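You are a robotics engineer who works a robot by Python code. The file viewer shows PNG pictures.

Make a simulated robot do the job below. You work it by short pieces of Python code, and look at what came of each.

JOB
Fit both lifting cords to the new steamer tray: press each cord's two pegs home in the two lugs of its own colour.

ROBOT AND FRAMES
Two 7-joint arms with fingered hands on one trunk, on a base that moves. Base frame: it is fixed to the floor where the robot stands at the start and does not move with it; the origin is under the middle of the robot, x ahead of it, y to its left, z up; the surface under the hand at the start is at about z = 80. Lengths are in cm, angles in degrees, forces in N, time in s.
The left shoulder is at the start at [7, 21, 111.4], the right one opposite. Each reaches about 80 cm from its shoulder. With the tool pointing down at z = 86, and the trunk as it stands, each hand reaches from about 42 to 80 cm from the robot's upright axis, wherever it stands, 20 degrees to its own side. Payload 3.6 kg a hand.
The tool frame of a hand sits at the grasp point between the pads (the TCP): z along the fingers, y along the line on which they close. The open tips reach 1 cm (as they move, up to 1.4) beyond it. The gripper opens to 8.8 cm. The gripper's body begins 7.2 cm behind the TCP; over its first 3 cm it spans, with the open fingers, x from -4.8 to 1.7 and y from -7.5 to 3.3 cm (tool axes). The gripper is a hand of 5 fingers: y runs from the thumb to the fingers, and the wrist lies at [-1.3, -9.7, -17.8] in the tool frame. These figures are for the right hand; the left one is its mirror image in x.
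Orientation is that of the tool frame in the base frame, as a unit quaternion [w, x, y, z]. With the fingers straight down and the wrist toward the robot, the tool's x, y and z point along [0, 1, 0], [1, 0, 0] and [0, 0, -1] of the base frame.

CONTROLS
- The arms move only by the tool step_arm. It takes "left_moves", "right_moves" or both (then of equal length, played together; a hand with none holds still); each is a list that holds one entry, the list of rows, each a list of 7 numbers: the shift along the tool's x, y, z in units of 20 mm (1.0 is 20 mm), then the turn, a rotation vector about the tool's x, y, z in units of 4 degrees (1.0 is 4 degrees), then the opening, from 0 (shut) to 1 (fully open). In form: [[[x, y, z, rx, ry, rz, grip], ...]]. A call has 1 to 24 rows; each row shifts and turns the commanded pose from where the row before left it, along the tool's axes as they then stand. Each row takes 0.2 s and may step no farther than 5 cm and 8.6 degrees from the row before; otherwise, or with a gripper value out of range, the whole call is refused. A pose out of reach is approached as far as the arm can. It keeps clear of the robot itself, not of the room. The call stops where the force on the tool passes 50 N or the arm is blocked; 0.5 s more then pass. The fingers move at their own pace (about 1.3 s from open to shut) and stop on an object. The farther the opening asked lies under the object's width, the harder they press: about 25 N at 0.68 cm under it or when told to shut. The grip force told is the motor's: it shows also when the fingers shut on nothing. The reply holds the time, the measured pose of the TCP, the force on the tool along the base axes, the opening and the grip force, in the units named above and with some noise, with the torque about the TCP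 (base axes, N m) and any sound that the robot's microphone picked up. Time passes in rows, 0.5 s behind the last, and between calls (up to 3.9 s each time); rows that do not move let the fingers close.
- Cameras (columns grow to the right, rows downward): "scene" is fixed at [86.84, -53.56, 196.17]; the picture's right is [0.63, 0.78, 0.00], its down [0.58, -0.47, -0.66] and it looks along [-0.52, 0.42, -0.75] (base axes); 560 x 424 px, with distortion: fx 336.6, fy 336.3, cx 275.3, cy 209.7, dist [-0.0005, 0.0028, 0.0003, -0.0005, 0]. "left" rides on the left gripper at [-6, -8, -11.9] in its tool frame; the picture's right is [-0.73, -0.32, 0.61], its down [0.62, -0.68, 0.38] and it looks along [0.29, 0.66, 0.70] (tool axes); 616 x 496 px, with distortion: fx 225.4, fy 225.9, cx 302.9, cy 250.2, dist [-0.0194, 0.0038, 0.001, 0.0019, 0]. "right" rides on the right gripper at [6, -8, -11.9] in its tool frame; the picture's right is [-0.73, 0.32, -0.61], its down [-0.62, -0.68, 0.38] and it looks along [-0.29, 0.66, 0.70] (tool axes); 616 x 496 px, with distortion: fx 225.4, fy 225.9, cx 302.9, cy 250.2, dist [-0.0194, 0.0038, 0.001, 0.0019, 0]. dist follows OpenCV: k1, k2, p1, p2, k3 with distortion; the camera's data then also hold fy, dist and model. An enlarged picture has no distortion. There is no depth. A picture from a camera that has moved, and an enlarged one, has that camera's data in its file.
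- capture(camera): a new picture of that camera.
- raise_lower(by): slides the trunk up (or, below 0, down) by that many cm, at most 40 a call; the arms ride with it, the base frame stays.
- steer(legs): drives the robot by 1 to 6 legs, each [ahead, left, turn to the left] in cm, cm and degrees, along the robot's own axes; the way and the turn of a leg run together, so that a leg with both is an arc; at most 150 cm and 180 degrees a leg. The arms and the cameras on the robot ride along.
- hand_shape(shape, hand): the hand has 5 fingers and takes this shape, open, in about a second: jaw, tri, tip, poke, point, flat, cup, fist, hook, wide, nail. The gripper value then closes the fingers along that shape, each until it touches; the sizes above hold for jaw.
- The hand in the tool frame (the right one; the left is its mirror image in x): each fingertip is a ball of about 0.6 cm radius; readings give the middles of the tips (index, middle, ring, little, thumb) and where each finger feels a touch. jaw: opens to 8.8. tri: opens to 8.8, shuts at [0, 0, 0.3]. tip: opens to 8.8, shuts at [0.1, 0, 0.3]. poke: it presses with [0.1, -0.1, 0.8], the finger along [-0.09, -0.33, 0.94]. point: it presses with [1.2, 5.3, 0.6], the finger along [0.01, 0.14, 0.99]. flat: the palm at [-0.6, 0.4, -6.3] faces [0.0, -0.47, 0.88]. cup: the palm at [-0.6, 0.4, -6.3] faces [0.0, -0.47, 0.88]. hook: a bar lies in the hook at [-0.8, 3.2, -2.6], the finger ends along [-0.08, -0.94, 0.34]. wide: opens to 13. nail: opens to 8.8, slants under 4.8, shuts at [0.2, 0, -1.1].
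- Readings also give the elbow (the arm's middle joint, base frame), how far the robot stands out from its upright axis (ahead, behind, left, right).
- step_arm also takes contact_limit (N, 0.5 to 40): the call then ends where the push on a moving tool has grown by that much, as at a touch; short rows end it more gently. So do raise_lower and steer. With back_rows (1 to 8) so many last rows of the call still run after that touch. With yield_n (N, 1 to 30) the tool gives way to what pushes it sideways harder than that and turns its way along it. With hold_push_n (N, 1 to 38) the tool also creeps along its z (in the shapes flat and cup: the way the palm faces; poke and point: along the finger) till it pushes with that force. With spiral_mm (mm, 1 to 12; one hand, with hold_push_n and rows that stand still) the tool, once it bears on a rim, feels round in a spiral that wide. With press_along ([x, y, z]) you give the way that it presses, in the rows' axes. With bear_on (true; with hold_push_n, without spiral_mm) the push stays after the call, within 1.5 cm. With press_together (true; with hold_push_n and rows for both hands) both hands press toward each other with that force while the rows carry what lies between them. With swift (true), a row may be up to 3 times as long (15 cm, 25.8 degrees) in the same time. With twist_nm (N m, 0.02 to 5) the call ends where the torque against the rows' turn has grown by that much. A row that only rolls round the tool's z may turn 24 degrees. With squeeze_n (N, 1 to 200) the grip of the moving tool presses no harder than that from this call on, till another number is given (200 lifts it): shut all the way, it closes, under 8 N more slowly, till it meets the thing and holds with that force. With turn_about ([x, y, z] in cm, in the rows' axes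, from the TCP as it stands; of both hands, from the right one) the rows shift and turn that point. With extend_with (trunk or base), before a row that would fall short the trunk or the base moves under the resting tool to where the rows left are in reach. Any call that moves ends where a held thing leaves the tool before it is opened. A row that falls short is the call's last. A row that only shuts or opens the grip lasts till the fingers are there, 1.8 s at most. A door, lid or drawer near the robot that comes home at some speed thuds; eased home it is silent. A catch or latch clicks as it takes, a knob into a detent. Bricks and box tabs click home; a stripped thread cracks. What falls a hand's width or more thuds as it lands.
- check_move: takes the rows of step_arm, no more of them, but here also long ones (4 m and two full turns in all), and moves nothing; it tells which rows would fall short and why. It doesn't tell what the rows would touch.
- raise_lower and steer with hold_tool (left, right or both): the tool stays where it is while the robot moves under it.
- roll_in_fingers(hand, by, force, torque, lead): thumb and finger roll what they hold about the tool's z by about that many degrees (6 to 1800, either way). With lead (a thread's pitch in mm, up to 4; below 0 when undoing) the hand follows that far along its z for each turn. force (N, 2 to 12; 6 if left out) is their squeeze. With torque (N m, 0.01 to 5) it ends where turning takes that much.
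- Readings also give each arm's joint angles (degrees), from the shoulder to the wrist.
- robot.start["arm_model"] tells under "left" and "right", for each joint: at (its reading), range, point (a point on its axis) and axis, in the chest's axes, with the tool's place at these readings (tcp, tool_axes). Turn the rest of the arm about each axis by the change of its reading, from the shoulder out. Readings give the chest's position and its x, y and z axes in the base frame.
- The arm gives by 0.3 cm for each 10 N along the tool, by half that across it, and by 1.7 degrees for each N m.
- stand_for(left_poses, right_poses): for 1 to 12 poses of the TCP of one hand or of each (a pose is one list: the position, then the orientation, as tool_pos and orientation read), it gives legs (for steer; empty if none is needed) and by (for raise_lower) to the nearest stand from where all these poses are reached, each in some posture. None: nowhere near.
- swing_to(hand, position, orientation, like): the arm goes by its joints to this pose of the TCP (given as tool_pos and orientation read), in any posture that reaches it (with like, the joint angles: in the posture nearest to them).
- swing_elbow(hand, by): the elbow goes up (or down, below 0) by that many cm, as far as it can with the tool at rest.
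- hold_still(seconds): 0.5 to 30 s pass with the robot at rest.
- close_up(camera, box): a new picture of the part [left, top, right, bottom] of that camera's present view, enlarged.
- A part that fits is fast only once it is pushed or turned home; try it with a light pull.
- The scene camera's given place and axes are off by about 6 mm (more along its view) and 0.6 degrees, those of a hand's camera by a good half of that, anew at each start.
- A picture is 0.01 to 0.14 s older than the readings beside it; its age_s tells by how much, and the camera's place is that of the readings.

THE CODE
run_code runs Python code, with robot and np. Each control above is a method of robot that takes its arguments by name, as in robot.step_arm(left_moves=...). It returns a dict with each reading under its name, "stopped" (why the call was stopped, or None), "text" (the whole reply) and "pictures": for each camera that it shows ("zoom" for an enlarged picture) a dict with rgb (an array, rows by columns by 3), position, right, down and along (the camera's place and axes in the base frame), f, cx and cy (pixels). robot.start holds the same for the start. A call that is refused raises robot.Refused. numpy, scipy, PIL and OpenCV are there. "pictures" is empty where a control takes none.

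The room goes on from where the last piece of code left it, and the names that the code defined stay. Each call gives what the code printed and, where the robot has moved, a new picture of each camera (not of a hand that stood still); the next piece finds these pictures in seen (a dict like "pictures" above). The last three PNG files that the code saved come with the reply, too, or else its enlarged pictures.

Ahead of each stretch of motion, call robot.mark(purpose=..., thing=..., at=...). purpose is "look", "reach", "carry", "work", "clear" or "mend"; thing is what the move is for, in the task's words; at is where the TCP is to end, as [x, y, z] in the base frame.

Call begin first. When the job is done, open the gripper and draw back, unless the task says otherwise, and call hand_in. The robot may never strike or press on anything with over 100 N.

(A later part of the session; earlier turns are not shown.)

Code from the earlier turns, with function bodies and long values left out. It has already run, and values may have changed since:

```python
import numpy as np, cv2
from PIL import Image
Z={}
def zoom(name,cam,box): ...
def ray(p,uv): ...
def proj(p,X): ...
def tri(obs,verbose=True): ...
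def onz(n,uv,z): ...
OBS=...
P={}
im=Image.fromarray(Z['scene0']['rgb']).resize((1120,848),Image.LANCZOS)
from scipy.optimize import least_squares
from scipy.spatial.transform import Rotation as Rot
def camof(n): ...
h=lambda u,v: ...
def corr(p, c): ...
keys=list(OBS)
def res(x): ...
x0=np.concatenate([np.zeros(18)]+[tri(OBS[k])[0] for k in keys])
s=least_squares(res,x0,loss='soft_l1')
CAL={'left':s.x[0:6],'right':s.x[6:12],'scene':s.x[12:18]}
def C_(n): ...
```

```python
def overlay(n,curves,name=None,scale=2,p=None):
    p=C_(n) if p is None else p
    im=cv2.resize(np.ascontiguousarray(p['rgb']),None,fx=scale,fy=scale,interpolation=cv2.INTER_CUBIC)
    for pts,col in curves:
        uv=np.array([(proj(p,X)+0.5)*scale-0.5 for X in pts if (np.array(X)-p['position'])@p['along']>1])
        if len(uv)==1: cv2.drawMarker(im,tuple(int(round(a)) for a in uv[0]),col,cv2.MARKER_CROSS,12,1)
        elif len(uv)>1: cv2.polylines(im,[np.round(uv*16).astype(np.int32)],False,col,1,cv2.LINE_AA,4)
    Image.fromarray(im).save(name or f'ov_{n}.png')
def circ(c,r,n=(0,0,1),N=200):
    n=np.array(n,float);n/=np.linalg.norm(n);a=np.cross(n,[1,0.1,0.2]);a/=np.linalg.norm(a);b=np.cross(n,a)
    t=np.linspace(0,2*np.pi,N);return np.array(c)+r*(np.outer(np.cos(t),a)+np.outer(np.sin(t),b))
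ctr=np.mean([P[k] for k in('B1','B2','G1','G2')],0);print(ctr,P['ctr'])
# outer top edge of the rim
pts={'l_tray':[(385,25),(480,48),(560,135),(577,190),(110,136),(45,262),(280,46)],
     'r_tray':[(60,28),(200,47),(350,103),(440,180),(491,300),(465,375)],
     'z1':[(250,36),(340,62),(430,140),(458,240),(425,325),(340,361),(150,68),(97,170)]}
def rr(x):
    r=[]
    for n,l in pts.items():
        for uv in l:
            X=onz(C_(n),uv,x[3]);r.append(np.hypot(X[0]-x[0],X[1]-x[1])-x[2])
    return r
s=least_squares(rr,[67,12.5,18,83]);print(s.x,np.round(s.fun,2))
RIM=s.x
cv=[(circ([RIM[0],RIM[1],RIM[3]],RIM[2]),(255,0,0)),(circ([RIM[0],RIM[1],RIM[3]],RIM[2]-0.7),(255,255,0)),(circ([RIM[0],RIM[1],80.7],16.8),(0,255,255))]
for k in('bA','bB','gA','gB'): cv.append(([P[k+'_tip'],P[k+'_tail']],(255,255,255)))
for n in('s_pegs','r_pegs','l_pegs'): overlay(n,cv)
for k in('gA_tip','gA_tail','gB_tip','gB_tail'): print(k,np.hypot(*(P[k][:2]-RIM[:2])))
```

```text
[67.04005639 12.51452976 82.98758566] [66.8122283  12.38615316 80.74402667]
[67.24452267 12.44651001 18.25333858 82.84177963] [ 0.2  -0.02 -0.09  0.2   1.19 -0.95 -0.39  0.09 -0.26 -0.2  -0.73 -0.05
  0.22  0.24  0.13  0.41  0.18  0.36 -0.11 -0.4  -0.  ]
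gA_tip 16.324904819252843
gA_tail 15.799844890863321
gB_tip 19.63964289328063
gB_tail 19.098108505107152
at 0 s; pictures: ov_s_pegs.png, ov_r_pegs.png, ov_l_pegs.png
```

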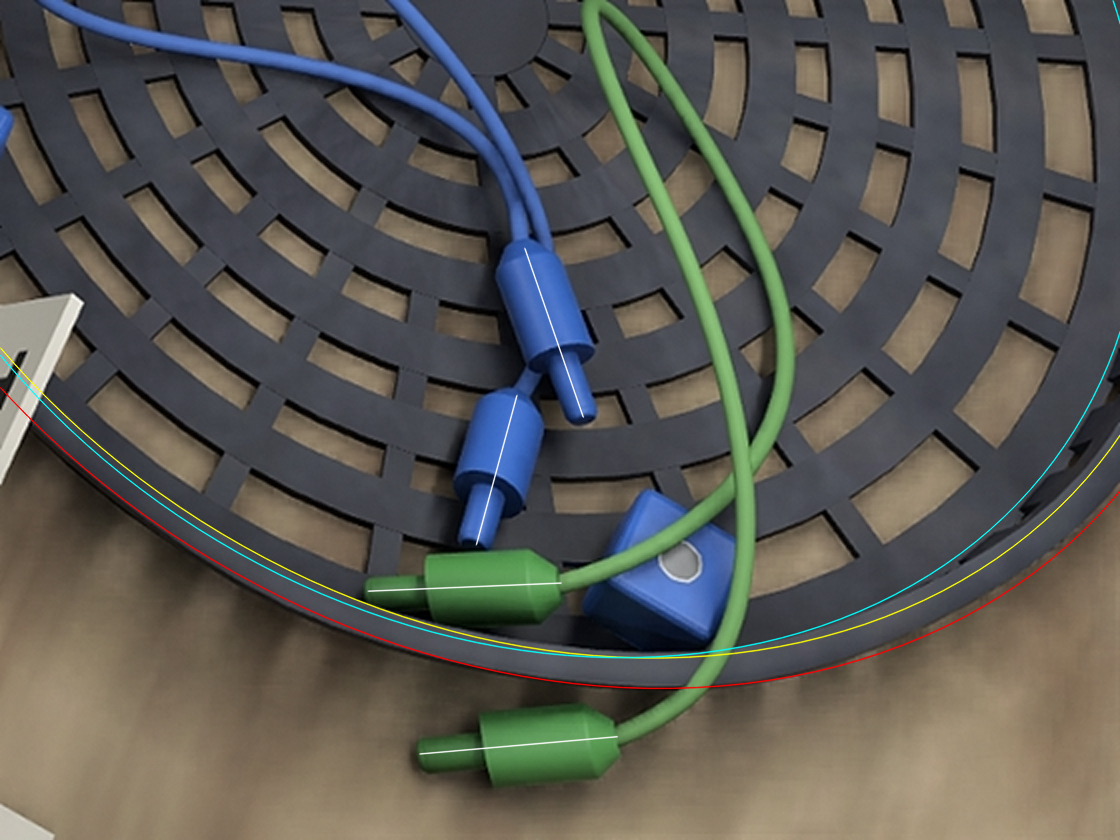

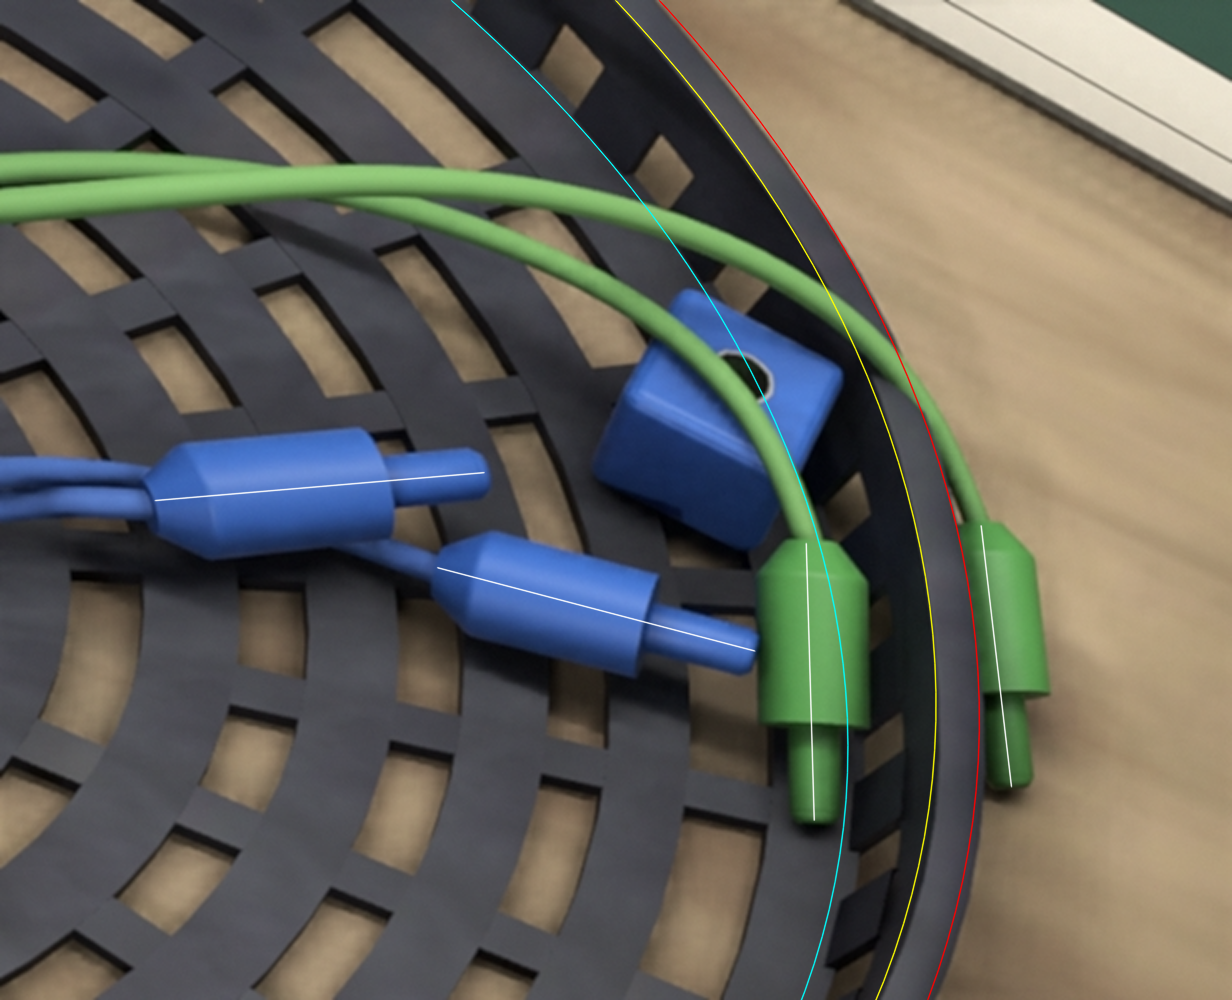

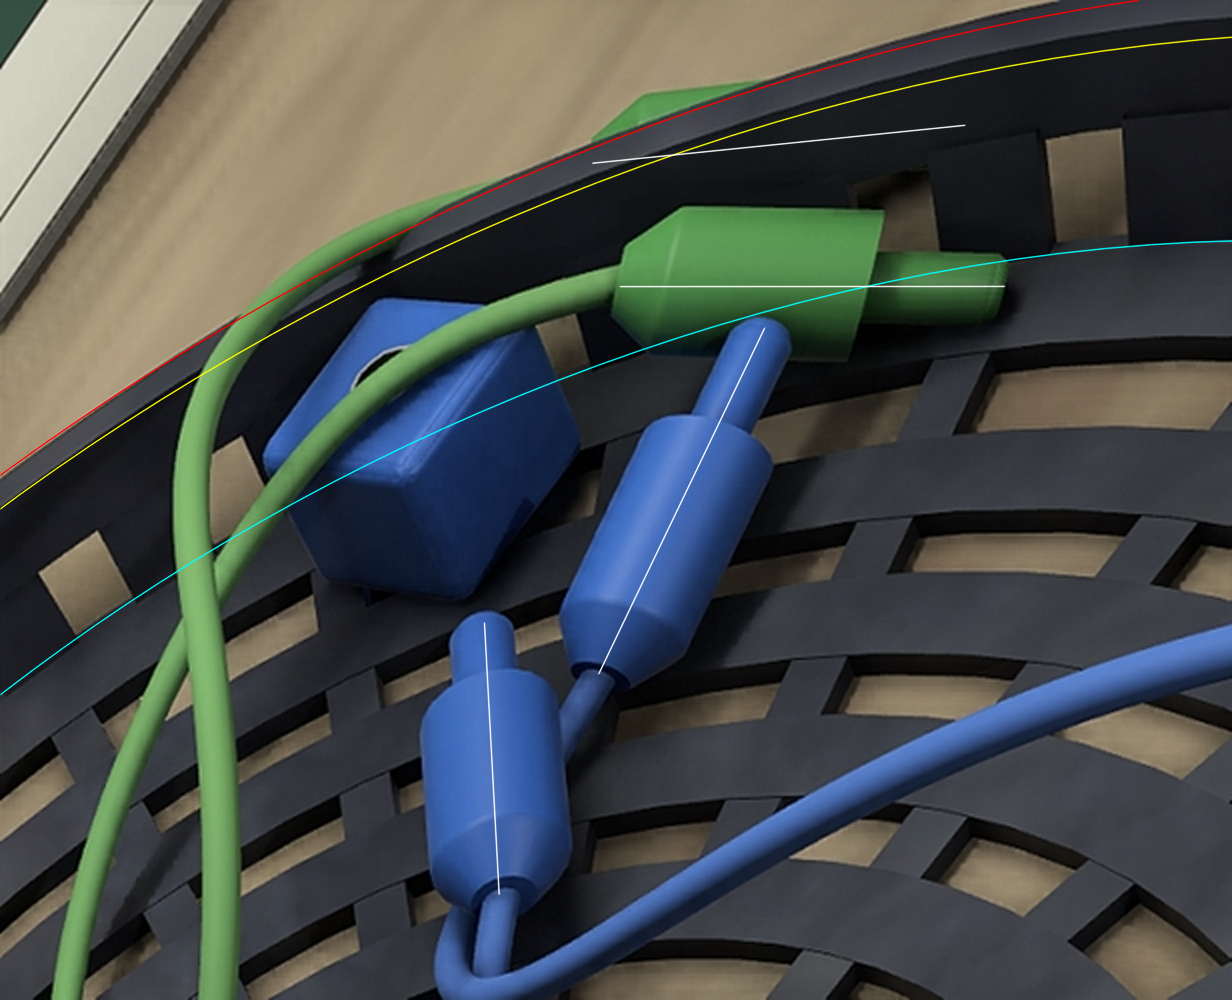

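```python
from scipy.interpolate import splprep,splev
from scipy import ndimage as ndi
def mask(p,col):
    a=p['rgb'].astype(float);r,g,b=a[...,0],a[...,1],a[...,2]
    if col=='g': return (g>r*1.12+4)&(g>b*1.25+4)
    return (b>r*1.5+10)&(b>g*1.15+8)
# hand-traced strands (picture z3 = left, z1 = scene), matched by epipolar search
def curve(uvs,N=400):
    uvs=np.array(uvs,float);t,_=splprep(uvs.T,s=0,k=3);return np.array(splev(np.linspace(0,1,N),t)).T
gl=[(176,118),(135,130),(100,148),(82,175),(79,215),(83,260),(84,310),(80,360),(66,388),(53,378),(48,335),(58,280),(80,228),(105,192),(140,164),(178,150)]
gs=[(303,376),(325,360),(334,335),(334,300),(325,265),(310,232),(299,208),(298,194),(308,202),(327,230),(341,260),(345,290),(335,312),(315,329),(288,338)]
bl=[(150,292),(149,320),(160,350),(200,366),(270,366),(350,348),(420,315),(455,280),(455,245),(420,228),(360,227),(300,243),(230,275),(175,308),(148,318),(140,305)]
bs=[(280,253),(275,233),(255,215),(215,207),(175,200),(157,188),(153,170),(165,159),(195,160),(235,180),(265,210),(280,240),(284,256)]
def match(n1,c1,n2,c2):
    p1,p2=C_(n1),C_(n2);A=curve(c1,160);B=curve(c2,160)
    R1=[ray(p1,u) for u in A];R2=[ray(p2,u) for u in B]
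    o1=R1[0][0];o2=R2[0][0];D1=np.array([r[1] for r in R1]);D2=np.array([r[1] for r in R2])
    Nn=np.cross(D1[:,None],D2[None]);Nn/=np.linalg.norm(Nn,axis=2,keepdims=True)
    E=np.abs(Nn@(o2-o1))
    n,m=E.shape;Cc=np.full((n,m),1e9);Cc[0,0]=E[0,0];bk={}
    for i in range(n):
        for j in range(m):
            if i==j==0: continue
            c=[(Cc[i-a,j-b]+w*E[i,j]+pen,(i-a,j-b)) for a,b,w,pen in((1,1,2,0),(1,0,1,.05),(0,1,1,.05)) if i>=a and j>=b]
            Cc[i,j],bk[i,j]=min(c)
    path=[(n-1,m-1)]
    while path[-1]!=(0,0): path.append(bk[path[-1]])
    X=np.array([tri([(p1,A[i]),(p2,B[j])])[0] for i,j in path[::-1]])
    return ndi.gaussian_filter1d(X,2.5,axis=0,mode='nearest')
GC=match('z3',gl,'z1',gs)
L=np.r_[0,np.cumsum(np.linalg.norm(np.diff(GC,axis=0),axis=1))];print('green len',L[-1])
for s_ in np.arange(0,L[-1],1.5): print(round(s_,1),GC[np.searchsorted(L,s_)].round(1))
for bs_ in (bs,bs[::-1]):
    BC=match('z3',bl,'z1',bs_)
    L=np.r_[0,np.cumsum(np.linalg.norm(np.diff(BC,axis=0),axis=1))];print('blue len',L[-1])
    print([tuple(BC[np.searchsorted(L,s_)].round(1).tolist()) for s_ in np.arange(0,L[-1],3)])
overlay('z2',[(GC,(255,0,0)),(BC,(255,255,0))])
```

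```text
green len 44.01864996375761
0.0 [81.4 -0.4 82.2]
1.5 [81.9  1.1 82.8]
3.0 [81.8  2.2 83.5]
4.5 [81.2  3.5 84.3]
6.0 [80.4  4.7 84.9]
7.5 [79.3  5.7 85.3]
9.0 [78.3  6.7 85.3]
10.5 [77.1  7.3 85.9]
12.0 [76.   7.6 86.7]
13.5 [74.6  8.1 87.4]
15.0 [73.6  8.9 87. ]
16.5 [72.7  9.7 86. ]
18.0 [71.9 10.6 85.1]
19.5 [70.7 11.4 85. ]
21.0 [70.  12.5 84.2]
22.5 [69.8 13.5 83.2]
24.0 [70.8 14.1 82.1]
25.5 [72.  14.2 81.5]
27.0 [73.4 14.1 80.8]
28.5 [74.6 13.9 80.2]
30.0 [76.  13.2 80. ]
31.5 [77.2 12.3 80.1]
33.0 [78.1 11.3 80.5]
34.5 [78.7 10.1 81.3]
36.0 [79.2  8.8 81.9]
37.5 [79.5  7.4 82.4]
39.0 [79.6  6.  82.8]
40.5 [79.6  4.5 83.1]
42.0 [79.3  3.1 83.1]
43.5 [78.7  1.7 82.8]
blue len 39.5774824549436
[(72.2, 7.8, 81.7), (69.8, 9.2, 81.7), (67.1, 8.9, 81.0), (64.7, 7.1, 80.6), (62.7, 5.0, 80.8), (60.7, 3.2, 82.1), (59.2, 2.4, 84.7), (59.2, 2.6, 87.5), (60.9, 4.4, 88.9), (63.1, 6.2, 88.1), (65.3, 7.7, 86.6), (67.3, 8.7, 84.9), (69.7, 9.1, 83.0), (72.2, 8.4, 81.5)]
blue len 37.4346848679563
[(72.5, 7.8, 81.6), (70.2, 8.6, 83.5), (67.6, 9.8, 82.8), (64.7, 9.4, 83.5), (62.0, 8.2, 84.3), (59.8, 6.5, 84.9), (58.6, 3.7, 85.2), (60.1, 1.6, 85.6), (62.9, 2.1, 85.5), (65.1, 4.0, 85.3), (66.9, 6.4, 84.6), (68.8, 8.2, 83.3), (71.3, 8.7, 81.7)]
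at 0 s; pictures: ov_z2.png
```

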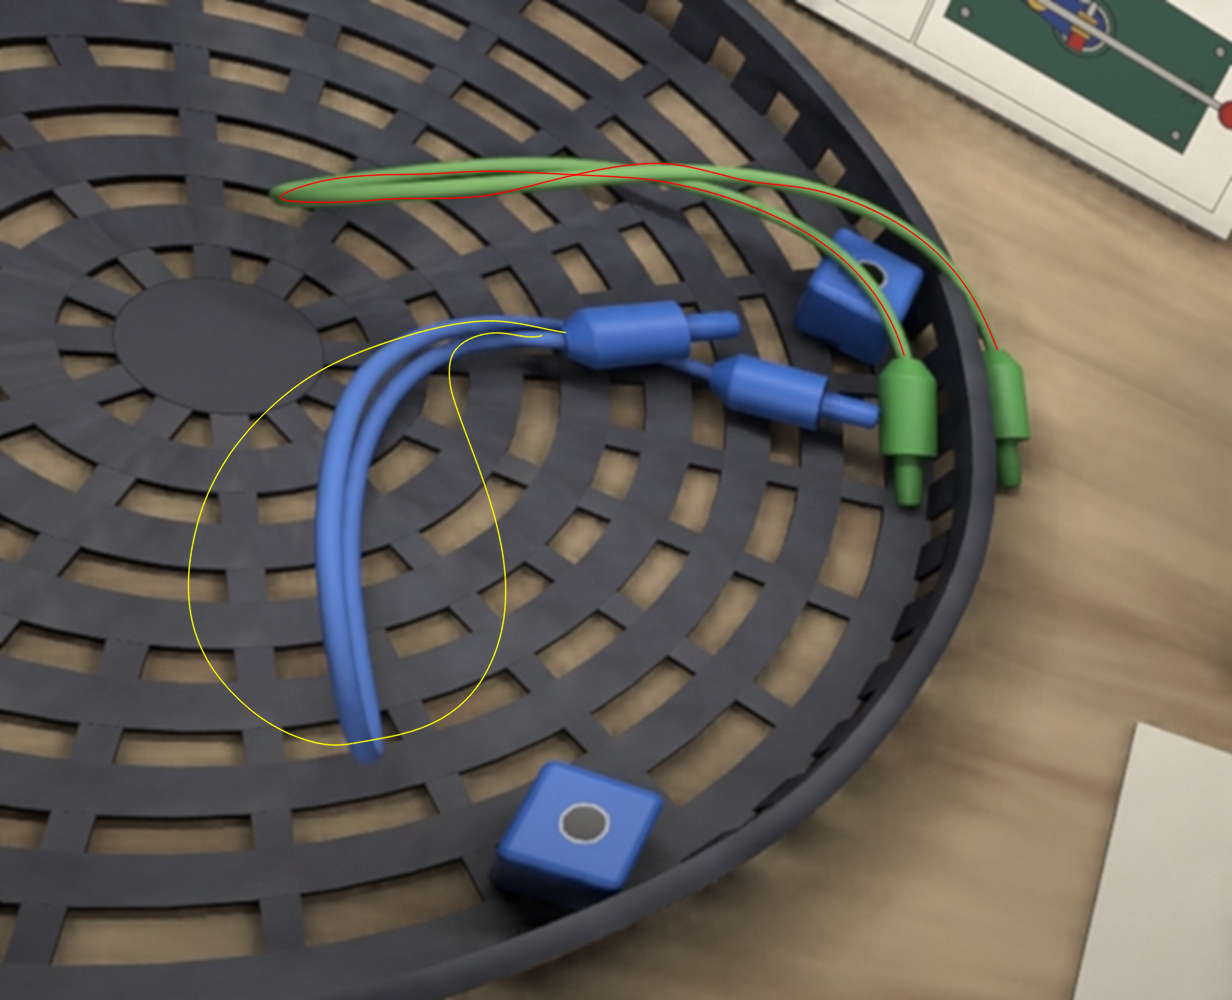

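```python
from scipy.spatial import cKDTree
from scipy.interpolate import CubicSpline
def projN(p,X):
    d=np.asarray(X,float)-p['position'];z=d@p['along']
    return np.c_[p['f']*(d@p['right'])/z+p['cx'],p['f']*(d@p['down'])/z+p['cy']]
def resample(X,n):
    L=np.r_[0,np.cumsum(np.linalg.norm(np.diff(X,axis=0),axis=1))]
    return np.array([np.interp(np.linspace(0,L[-1],n),L,X[:,i]) for i in range(X.shape[1])]).T
def fitcord(X0,views,ends,n=20,w=3.0):
    K=resample(X0,n);t=np.linspace(0,1,n);tt=np.linspace(0,1,100)
    T=[(C_(nm),cKDTree(curve(c,3000)),curve(c,40)) for nm,c in views]
    def r(x):
        K=x.reshape(-1,3);cs=CubicSpline(t,K);X=cs(tt);out=[]
        for p,tr,cc in T:
            out+=list(tr.query(projN(p,X))[0]/2)
        out+=list((np.diff(K,3,axis=0)*w).ravel())
        l=np.linalg.norm(np.diff(K,axis=0),axis=1);out+=list((l-l.mean())*5)
        out+=list((K[0]-ends[0])*20)+list((K[-1]-ends[1])*20)
        out+=list(np.minimum(X[:,2]-80.9,0)*5)
        return out
    s=least_squares(r,K.ravel(),max_nfev=60)
    return CubicSpline(t,s.x.reshape(-1,3))(np.linspace(0,1,200))
gr=[(498,175),(480,140),(445,110),(390,90),(330,85),(260,88),(200,96),(155,100),(138,96),(160,90),(220,83),(280,84),(335,92),(385,107),(425,135),(452,178)]
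br=[(283,168),(250,170),(215,182),(190,210),(177,260),(178,320),(187,372),(178,362),(165,310),(165,245),(180,200),(210,170),(250,161),(283,163),(320,172),(357,187)]
GC=fitcord(GC,[('z3',gl),('z1',gs),('z2',gr)],(P['gB_tail'],P['gA_tail']))
BC=match('z3',bl,'z1',bs);BC=np.vstack([BC,P['bB_tail']])
BC=fitcord(BC,[('z3',bl+[(150,280),(172,243)]),('z1',bs+[(282,275),(277,292)]),('z2',br)],(P['bA_tail'],P['bB_tail']))
for X in(GC,BC):
    L=np.r_[0,np.cumsum(np.linalg.norm(np.diff(X,axis=0),axis=1))];print('len',L[-1])
    print([tuple(X[np.searchsorted(L,s_)].round(1).tolist()) for s_ in np.arange(0,L[-1],2)])
for n in('z1','z3'): overlay(n,[(GC,(255,0,0)),(BC,(255,255,0))])

AM=robot.start['arm_model']
def fk(side,q,full=False):
    m=AM[side];R=np.eye(3);t=np.zeros(3);pts=[]
    for i in range(7):
        a=np.array(m['axis'][i]);a=a/np.linalg.norm(a);p=np.array(m['point'][i])
        pts.append(R@p+t)
        Ri=Rot.from_rotvec(a*np.radians(q[i]-m['at'][i])).as_matrix()
        t=R@(p-Ri@p)+t;R=R@Ri
    pos=R@np.array(m['tcp'])+t;Rt=R@np.array(m['tool_axes']).T
    return (pos,Rt,np.array(pts)) if full else (pos,Rt)
def ik(side,pos,R,q0,w=0.002):
    lo,hi=np.array(AM[side]['range']).T
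    def r(q):
        p,Rt=fk(side,q);return np.r_[p-pos,np.degrees(Rot.from_matrix(R.T@Rt).as_rotvec())*0.3,(q-q0)*w]
    s=least_squares(r,np.clip(q0,lo+1.1,hi-1.1),bounds=(lo+1,hi-1))
    return s.x,np.linalg.norm(s.fun[:6])
print(fk('left',AM['left']['at'],True)[2])
```

```text
len 43.011588394479226
[(81.5, -0.3, 82.0), (81.9, 1.5, 83.1), (81.5, 3.1, 84.0), (80.4, 4.7, 84.9), (79.1, 5.9, 85.5), (77.5, 6.9, 86.1), (75.8, 7.8, 86.6), (74.0, 8.6, 86.9), (72.2, 9.8, 86.6), (70.8, 10.9, 85.9), (69.9, 12.2, 84.7), (69.8, 13.5, 83.2), (70.9, 14.2, 82.0), (72.9, 14.1, 81.2), (74.7, 13.5, 80.9), (76.5, 12.4, 80.8), (77.9, 11.1, 81.1), (78.9, 9.5, 81.6), (79.5, 7.7, 82.3), (79.7, 5.8, 82.8), (79.5, 3.9, 83.1), (78.8, 2.0, 82.9)]
len 43.365738295786706
[(72.3, 7.7, 81.6), (70.7, 9.0, 81.2), (68.9, 9.3, 80.9), (66.9, 8.6, 80.8), (65.2, 7.5, 80.7), (63.8, 6.3, 80.7), (62.4, 4.8, 80.9), (61.2, 3.4, 81.7), (60.1, 2.4, 83.0), (59.4, 2.0, 84.9), (59.1, 2.3, 86.8), (59.6, 3.2, 88.4), (60.9, 4.5, 88.9), (62.3, 5.7, 88.5), (63.9, 6.7, 87.6), (65.4, 7.6, 86.5), (66.7, 8.2, 85.3), (68.1, 8.8, 84.0), (69.9, 9.0, 82.8), (71.5, 8.6, 82.0), (73.1, 7.6, 81.3), (74.2, 5.8, 81.0)]
[[6.690e+00 1.418e+01 4.000e-02]
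 [6.690e+00 2.098e+01 4.000e-02]
 [1.071e+01 2.925e+01 2.000e-01]
 [2.264e+01 4.731e+01 1.200e+00]
 [2.970e+01 4.088e+01 3.240e+00]
 [3.947e+01 2.401e+01 6.740e+00]
 [4.280e+01 2.401e+01 2.360e+00]]
at 0 s; pictures: ov_z1.png, ov_z3.png
```

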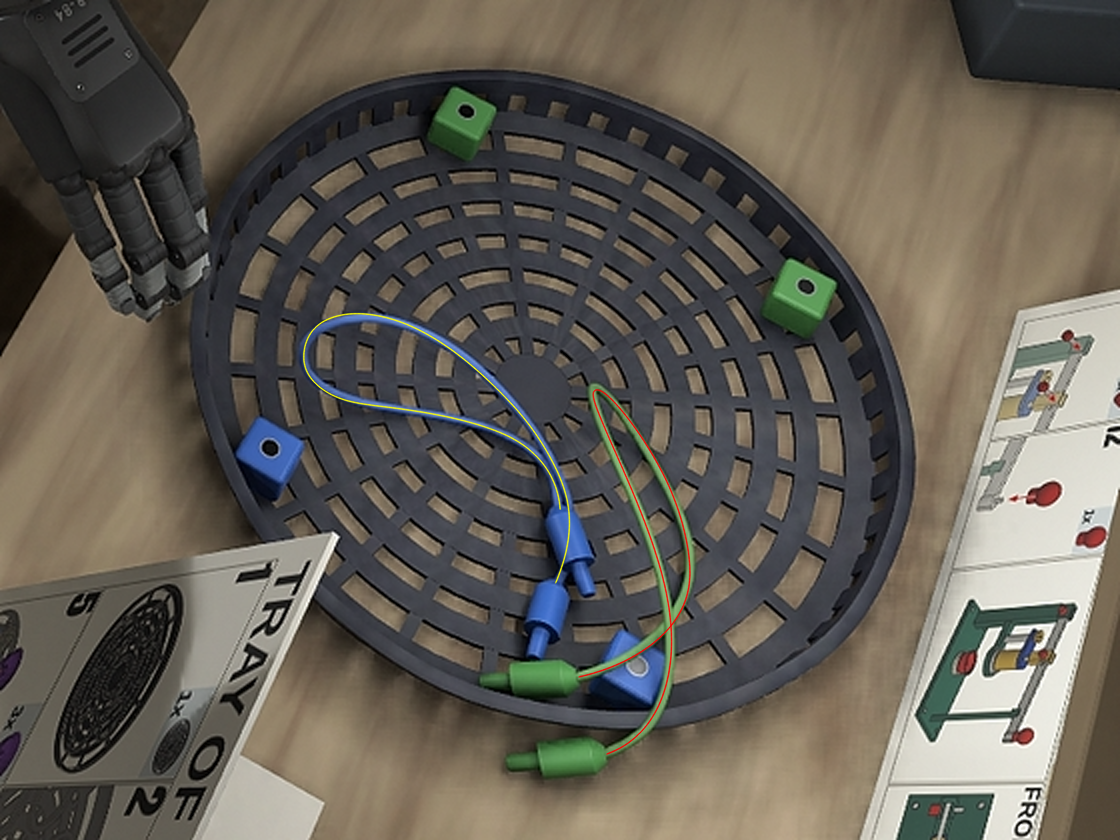

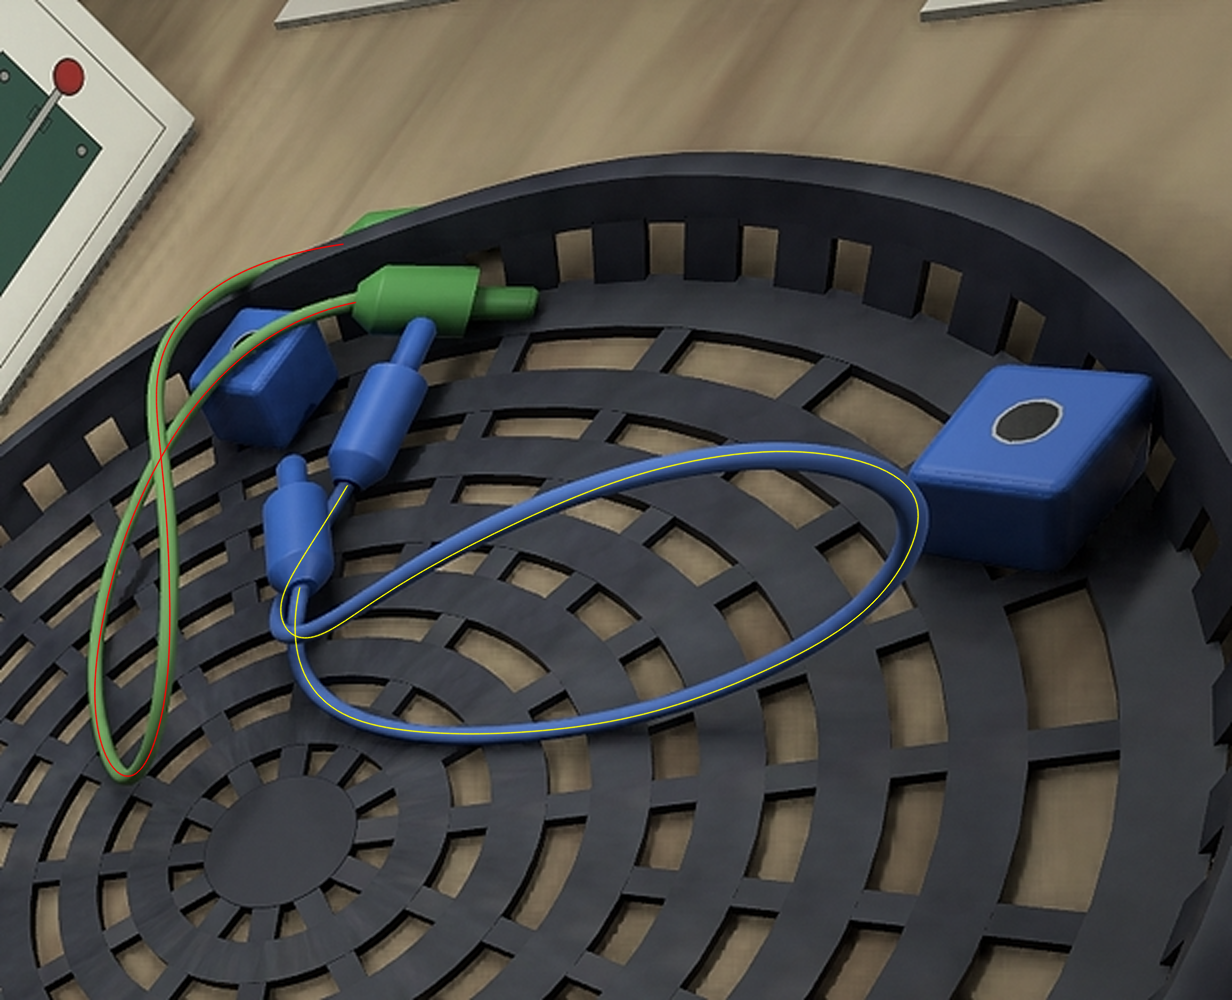

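```python
DN=np.array([0,0,-1.])
def unit(v): v=np.array(v,float);return v/np.linalg.norm(v)
def Rpeg(a,y,th):
    # left-hand tool frame holding a peg with pin direction a, pinch line y, pin at th deg from tool z toward the index side (-x)
    a=unit(a);y=np.array(y,float);y=unit(y-a*(a@y));th=np.radians(th)
    b=np.cross(y,a)          # x when th=0
    z=np.cos(th)*a+np.sin(th)*b;x=np.cos(th)*b-np.sin(th)*a
    return np.array([x,y,z]).T
def yv(deg): return np.array([np.cos(np.radians(deg)),np.sin(np.radians(deg)),0])
def quat(R): x,y,z,w=Rot.from_matrix(R).as_quat();return [w,x,y,z]
def Rq(q): return Rot.from_quat([q[1],q[2],q[3],q[0]]).as_matrix()
def pegpose(c,a,th):
    a=unit(a);y=unit(np.cross(a,DN));return np.array(c,float),Rpeg(a,y,th)
print(pegpose([0,0,0],[0,-1,0],45)[1].round(2))
poses={
 'cord':pegpose([81.5,3.1,84.2],[0.36,-0.8,-0.45],60),
 'gB':pegpose([84,-3,81.2],[-0.2,-0.98,0],50),
 'gA':pegpose([77.3,0.2,82],[-0.65,-0.64,-0.4],45),
 'bA':pegpose([73.9,6.6,81.9],[0.83,-0.55,0],50),
 'bB':pegpose([75.3,3.2,81.6],[0.41,-0.9,0.1],50)}
for k in('G1','G2','B1','B2'):
    for yaw in(-90,-60,-30,0): poses[f'{k}{yaw}']=(P[k]+[0,0,1.7],Rpeg(DN,yv(yaw),48))
def tochest(pos,R,base):
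    bx,by,hd,dz=base;Rb=Rot.from_euler('z',hd,degrees=True).as_matrix()
    return Rb.T@(pos-np.array([bx+0.33,by,111.29+dz])),Rb.T@R
def margin(side,q):
    lo,hi=np.array(AM[side]['range']).T;return np.minimum(q-lo,hi-q)
qL=np.array(AM['left']['at']);qR=np.array(AM['right']['at'])
qpref=np.array([70,40,-60,80,40,-40,30.])
for base in[(14,0,0,0),(16,-8,0,0),(18,-14,0,0),(18,-14,0,5),(15,-8,-15,0)]:
    print(base)
    for k,(p,R) in poses.items():
        q,e=ik('left',*tochest(p,R,base),qpref)
        if e>0.1 or margin('left',q).min()<8 or not k[-1].isdigit(): print('  ',k,round(e,2),q.round(0),margin('left',q).min().round(0))
    q,e=ik('right',*tochest(np.array(robot.start['right_tool_pos']),Rq(robot.start['right_orientation']),base),qR);print('   right',round(e,2),q.round(0))
```

```text
[[ 0.    1.    0.  ]
 [ 0.71  0.   -0.71]
 [-0.71  0.   -0.71]]
(14, 0, 0, 0)
   cord 0.0 [ 69.   5. -69.  57.  27. -80.  74.] 1.0
   gB 0.01 [ 62.  -1. -41.  28.  74. -44.   3.] 22.0
   gA 0.0 [ 62.   9. -51.  47.  78. -64. -18.] 17.0
   bA 0.01 [  80.   24. -109.   98.   24.  -80.  163.] 1.0
   bB 0.0 [ 32.  20. -41.  95.  12. -54.  88.] 27.0
   G1-90 0.0 [ 51.  88. -84. 138.  29. -15. -23.] 6.0
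   G1-60 1.9 [ 52.  76. -91. 143.  -6. -52.  23.] 1.0
   G1-30 0.6 [-12.   7. -18. 143. -28. -80. -34.] 1.0
   G10 3.2 [ 120.   11. -146.  130.   65.  -80.  101.] 1.0
   G20 0.0 [ 102.   27. -134.   95.   44.  -80.   69.] 1.0
   B1-60 0.01 [  90.   14. -118.  120.   16.  -80.   51.] 1.0
   B1-30 0.0 [ 112.  -16. -135.  105.   57.  -80.   86.] 1.0
   B10 1.92 [ 113.  -22. -137.   89.   85.  -80.   89.] 1.0
   B2-30 0.0 [ 71.   8. -87.  72.  14. -77.  27.] 4.0
   B20 0.0 [  84.  -17. -122.   32.   54.  -80.   47.] 1.0
   right 0.0 [ 141.   46. -106.  127.   95.  -80.   79.]
(16, -8, 0, 0)
   cord 0.0 [ 70.  22. -75.  75.  35. -80.  78.] 1.0
   gB 0.0 [ 55.  16. -46.  50.  78. -48.   9.] 33.0
   gA 0.0 [ 58.  23. -51.  61.  84. -66. -18.] 15.0
   bA 0.01 [ 66.  41. -92. 109.  14. -80. 150.] 1.0
   bB 0.0 [ 27.  33. -37. 102.  21. -51.  85.] 30.0
   G1-60 0.95 [ 51.  96. -93. 143. -15. -33.  30.] 1.0
   G1-30 2.69 [-11.  48. -20. 143. -11. -80.   1.] 1.0
   G10 5.63 [ 117.   52. -146.  137.   40.  -80.   76.] 1.0
   G20 0.0 [  98.   45. -128.  101.   32.  -80.   60.] 1.0
   B1-60 0.02 [  84.   33. -115.  133.    7.  -80.   42.] 1.0
   B1-30 0.0 [ 116.   -9. -141.  122.   50.  -80.   96.] 1.0
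   B10 0.0 [ 117.  -19. -142.  103.   83.  -80.   98.] 1.0
   B2-30 0.0 [ 68.  24. -85.  88.  13. -78.  26.] 3.0
   B20 0.0 [  95.   -1. -131.   64.   58.  -80.   61.] 1.0
   right 0.0 [ 141.   31. -102.  123.   98.  -80.   91.]
(18, -14, 0, 0)
   cord 0.0 [ 67.  33. -72.  85.  35. -80.  76.] 1.0
   gB 0.0 [ 51.  26. -45.  59.  83. -50.   8.] 31.0
   gA 0.0 [ 54.  33. -49.  68.  88. -68. -20.] 13.0
   bA 0.0 [ 18.  33. -31. 115.  -3. -79. 108.] 2.0
   bB 0.0 [ 22.  44. -34. 107.  29. -45.  84.] 36.0
   G1-60 0.0 [  67.  109. -108.  141.  -17.  -20.   28.] 3.0
   G1-30 2.67 [ 55.  92. -99. 143. -12. -62.  44.] 1.0
   G10 4.52 [ 111.   83. -146.  143.   12.  -80.   57.] 1.0
   G20 0.01 [  82.   60. -106.  104.   21.  -80.   46.] 1.0
   B1-90 0.0 [ 57.  67. -87. 137.  19. -34.  -9.] 7.0
   B1-60 0.0 [ 52.  52. -86. 141.  -1. -76.  17.] 3.0
   B1-30 0.82 [ 119.   -1. -146.  132.   43.  -80.   99.] 1.0
   B10 0.0 [ 119.  -12. -145.  116.   76.  -80.  106.] 1.0
   B2-30 0.0 [ 66.  35. -83.  98.  12. -77.  25.] 4.0
   B20 0.0 [  99.   10. -133.   79.   54.  -80.   67.] 1.0
   right 0.0 [142.  19. -99. 119. 100. -80.  98.]
(18, -14, 0, 5)
   cord 0.0 [ 57.  29. -64.  81.  27. -77.  73.] 4.0
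   gB 0.0 [ 48.  21. -41.  50.  83. -48.  -2.] 33.0
   gA 0.0 [ 51.  29. -48.  62.  87. -65. -27.] 16.0
   bA 0.0 [ 13.  29. -29. 109.  -8. -70. 107.] 11.0
   bB 0.0 [ 17.  38. -31. 100.  26. -40.  77.] 41.0
   G1-30 0.0 [ 38.  87. -90. 141. -20. -69.  48.] 3.0
   G10 0.0 [-20.  14.  -2. 137. -32. -80. -11.] 1.0
   G20 0.0 [ 54.  58. -77.  99.   9. -80.  39.] 1.0
   B1-30 0.0 [ -3.   7. -36. 126. -40. -80. -17.] 1.0
   B10 1.24 [ 110.  -10. -146.  111.   71.  -80.  106.] 1.0
   B20 0.0 [  90.   10. -130.   73.   48.  -80.   67.] 1.0
   right 0.0 [ 135.   18. -100.  124.   92.  -80.  105.]
(15, -8, -15, 0)
   cord 0.0 [ 72.  46. -80.  90.  41. -80.  88.] 1.0
   gB 0.0 [ 46.  41. -45.  69.  83. -42.  20.] 39.0
   gA 0.0 [ 49.  48. -48.  77.  91. -60. -12.] 21.0
   bA 0.02 [  73.   61. -104.  119.   15.  -80.  162.] 1.0
   bB 0.0 [  5.  38. -10. 112.  22. -53.  81.] 28.0
   G1-60 1.81 [  85.  126. -129.  143.  -18.  -18.   24.] 1.0
   G1-30 5.18 [  88.   92. -146.  143.  -26.  -80.   58.] 1.0
   G10 2.75 [-52. 146.   2. 143.  43. -80. 111.] 1.0
   G2-90 0.01 [ 129.  102. -146.   96.  136.  -33. -131.] 1.0
   G20 0.06 [ 113.   65. -146.  111.   30.  -80.   65.] 1.0
   B1-90 0.0 [ 49.  73. -81. 140.   7. -42.   5.] 4.0
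   B1-60 0.02 [  0.  29. -29. 142. -10. -80. -21.] 1.0
   B1-30 1.96 [ 119.    9. -146.  130.   52.  -80.   97.] 1.0
   B10 1.63 [ 119.   -0. -146.  116.   81.  -80.  104.] 1.0
   B2-30 0.0 [ 77.  45. -99. 101.  19. -80.  40.] 1.0
   B20 0.0 [ 103.   17. -141.   81.   61.  -80.   73.] 1.0
   right 0.0 [129.  16. -91. 111.  92. -80.  83.]
at 0 s; pictures: none, as the robot has not moved
```

```python
robot.mark(purpose='reach',thing='green cord',at=[62.7,12.9,105.1])
r=robot.raise_lower(by=5)
print(r['stopped'])
r=robot.steer(legs=[[13,-10,0]])
print(r['stopped'])
r=robot.hand_shape(shape='tip',hand='left')
print(r['text'])
LAST=r
```

```text
None
None
clock: 4.3
left_tool_pos: [62.7, 12.96, 105.1]
left_orientation: [0.0, 0.707, 0.707, 0.0]
left_ft_force: [0.1, -0.2, 0.2]
left_ft_torque: [-0.01, 0.0, 0.02]
left_gripper_width: 8.6
left_finger_force: 0.0
left_shape: tip
left_fingertips: [[0.04, 4.8, 0.18], [0.76, -0.32, -3.6], [2.16, -0.52, -4.35], [3.11, -0.72, -4.52], [-0.03, -5.0, 0.06]]
left_joint angles: [91.5, 64.0, -78.6, 123.2, 65.8, -81.1, 59.6]
left_elbow: [36.14, 37.68, 117.14]
right_tool_pos: [68.44, -22.22, 117.36]
right_orientation: [0.001, 0.708, 0.706, -0.002]
right_ft_force: [0.2, 0.0, 0.1]
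right_ft_torque: [0.01, 0.03, 0.03]
right_gripper_width: 8.76
right_finger_force: 0.1
right_shape: jaw
right_fingertips: [[0.5, 4.92, 0.24], [-0.92, 5.0, 0.34], [-2.27, 4.95, -0.02], [-3.62, 4.84, -1.6], [-0.02, -5.01, 0.06]]
right_joint angles: [120.7, 37.8, -96.1, 98.5, 83.4, -81.0, 61.5]
right_elbow: [42.27, -47.48, 129.45]
trunk travel left (down, up): [-70.0, 24.0]
robot x, y, heading: [13.0, -9.87, 0.1]
stands out: [61.9, 26.7, 54.2, 44.2]
chest position: [13.26, -9.82, 116.38]
chest axes: [[1.0, 0.0002, -0.0028], [-0.0002, 1.0, -0.0005], [0.0028, 0.0005, 1.0]]
at 4 s; pictures: scene, right, left
```

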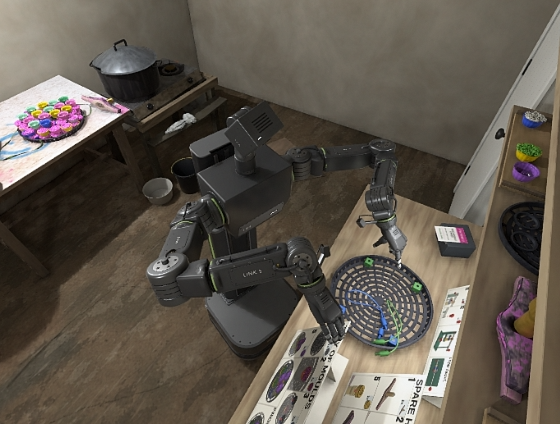

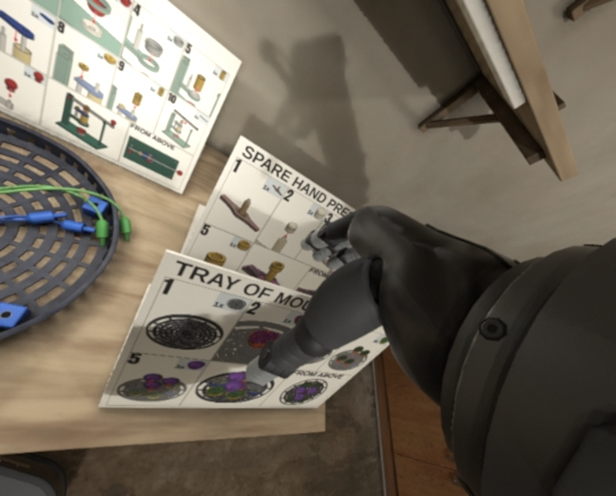

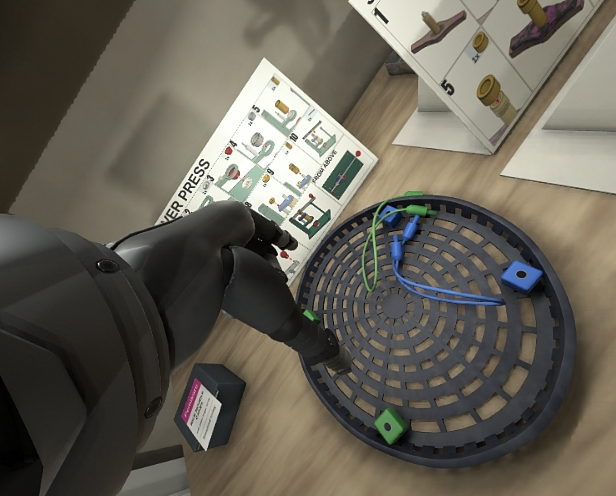

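```python
for c in seen: Z[c+'1']=seen[c]
zoom('l1_pegs','left',[370,180,455,270])
zoom('r1_pegs','right',[35,175,140,255])
zoom('s1_hand','scene',[362,205,422,275])
```

```text
l1_pegs (500, 616, 3) 1247.2 -301.3 391.2
r1_pegs (500, 616, 3) 1252.5 1533.4 452.2
s1_hand (420, 560, 3) 2016.7 -419.9 28.5
at 4 s; pictures: l1_pegs.png, r1_pegs.png, s1_hand.png
```

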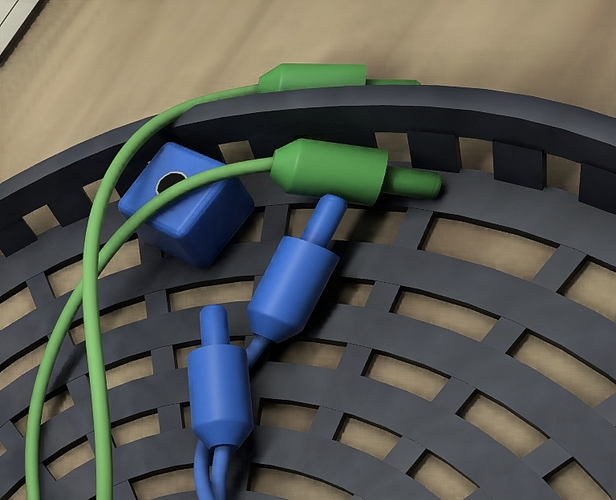

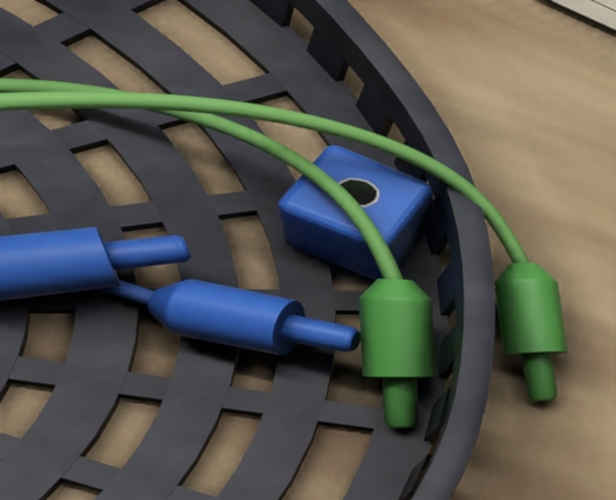

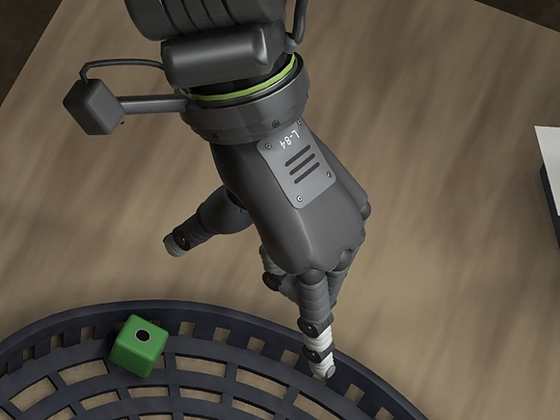

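```python
zoom('l1_b1','left',[475,240,575,320])
zoom('l1_g1','left',[340,385,440,465])
zoom('l1_tips','left',[245,215,425,385])
```

```text
l1_b1 (500, 616, 3) 1350.2 -1036.8 71.4
l1_g1 (500, 616, 3) 1369.2 -225.6 -819.8
l1_tips (500, 616, 3) 660.5 213.7 103.5
at 4 s; pictures: l1_b1.png, l1_g1.png, l1_tips.png
```

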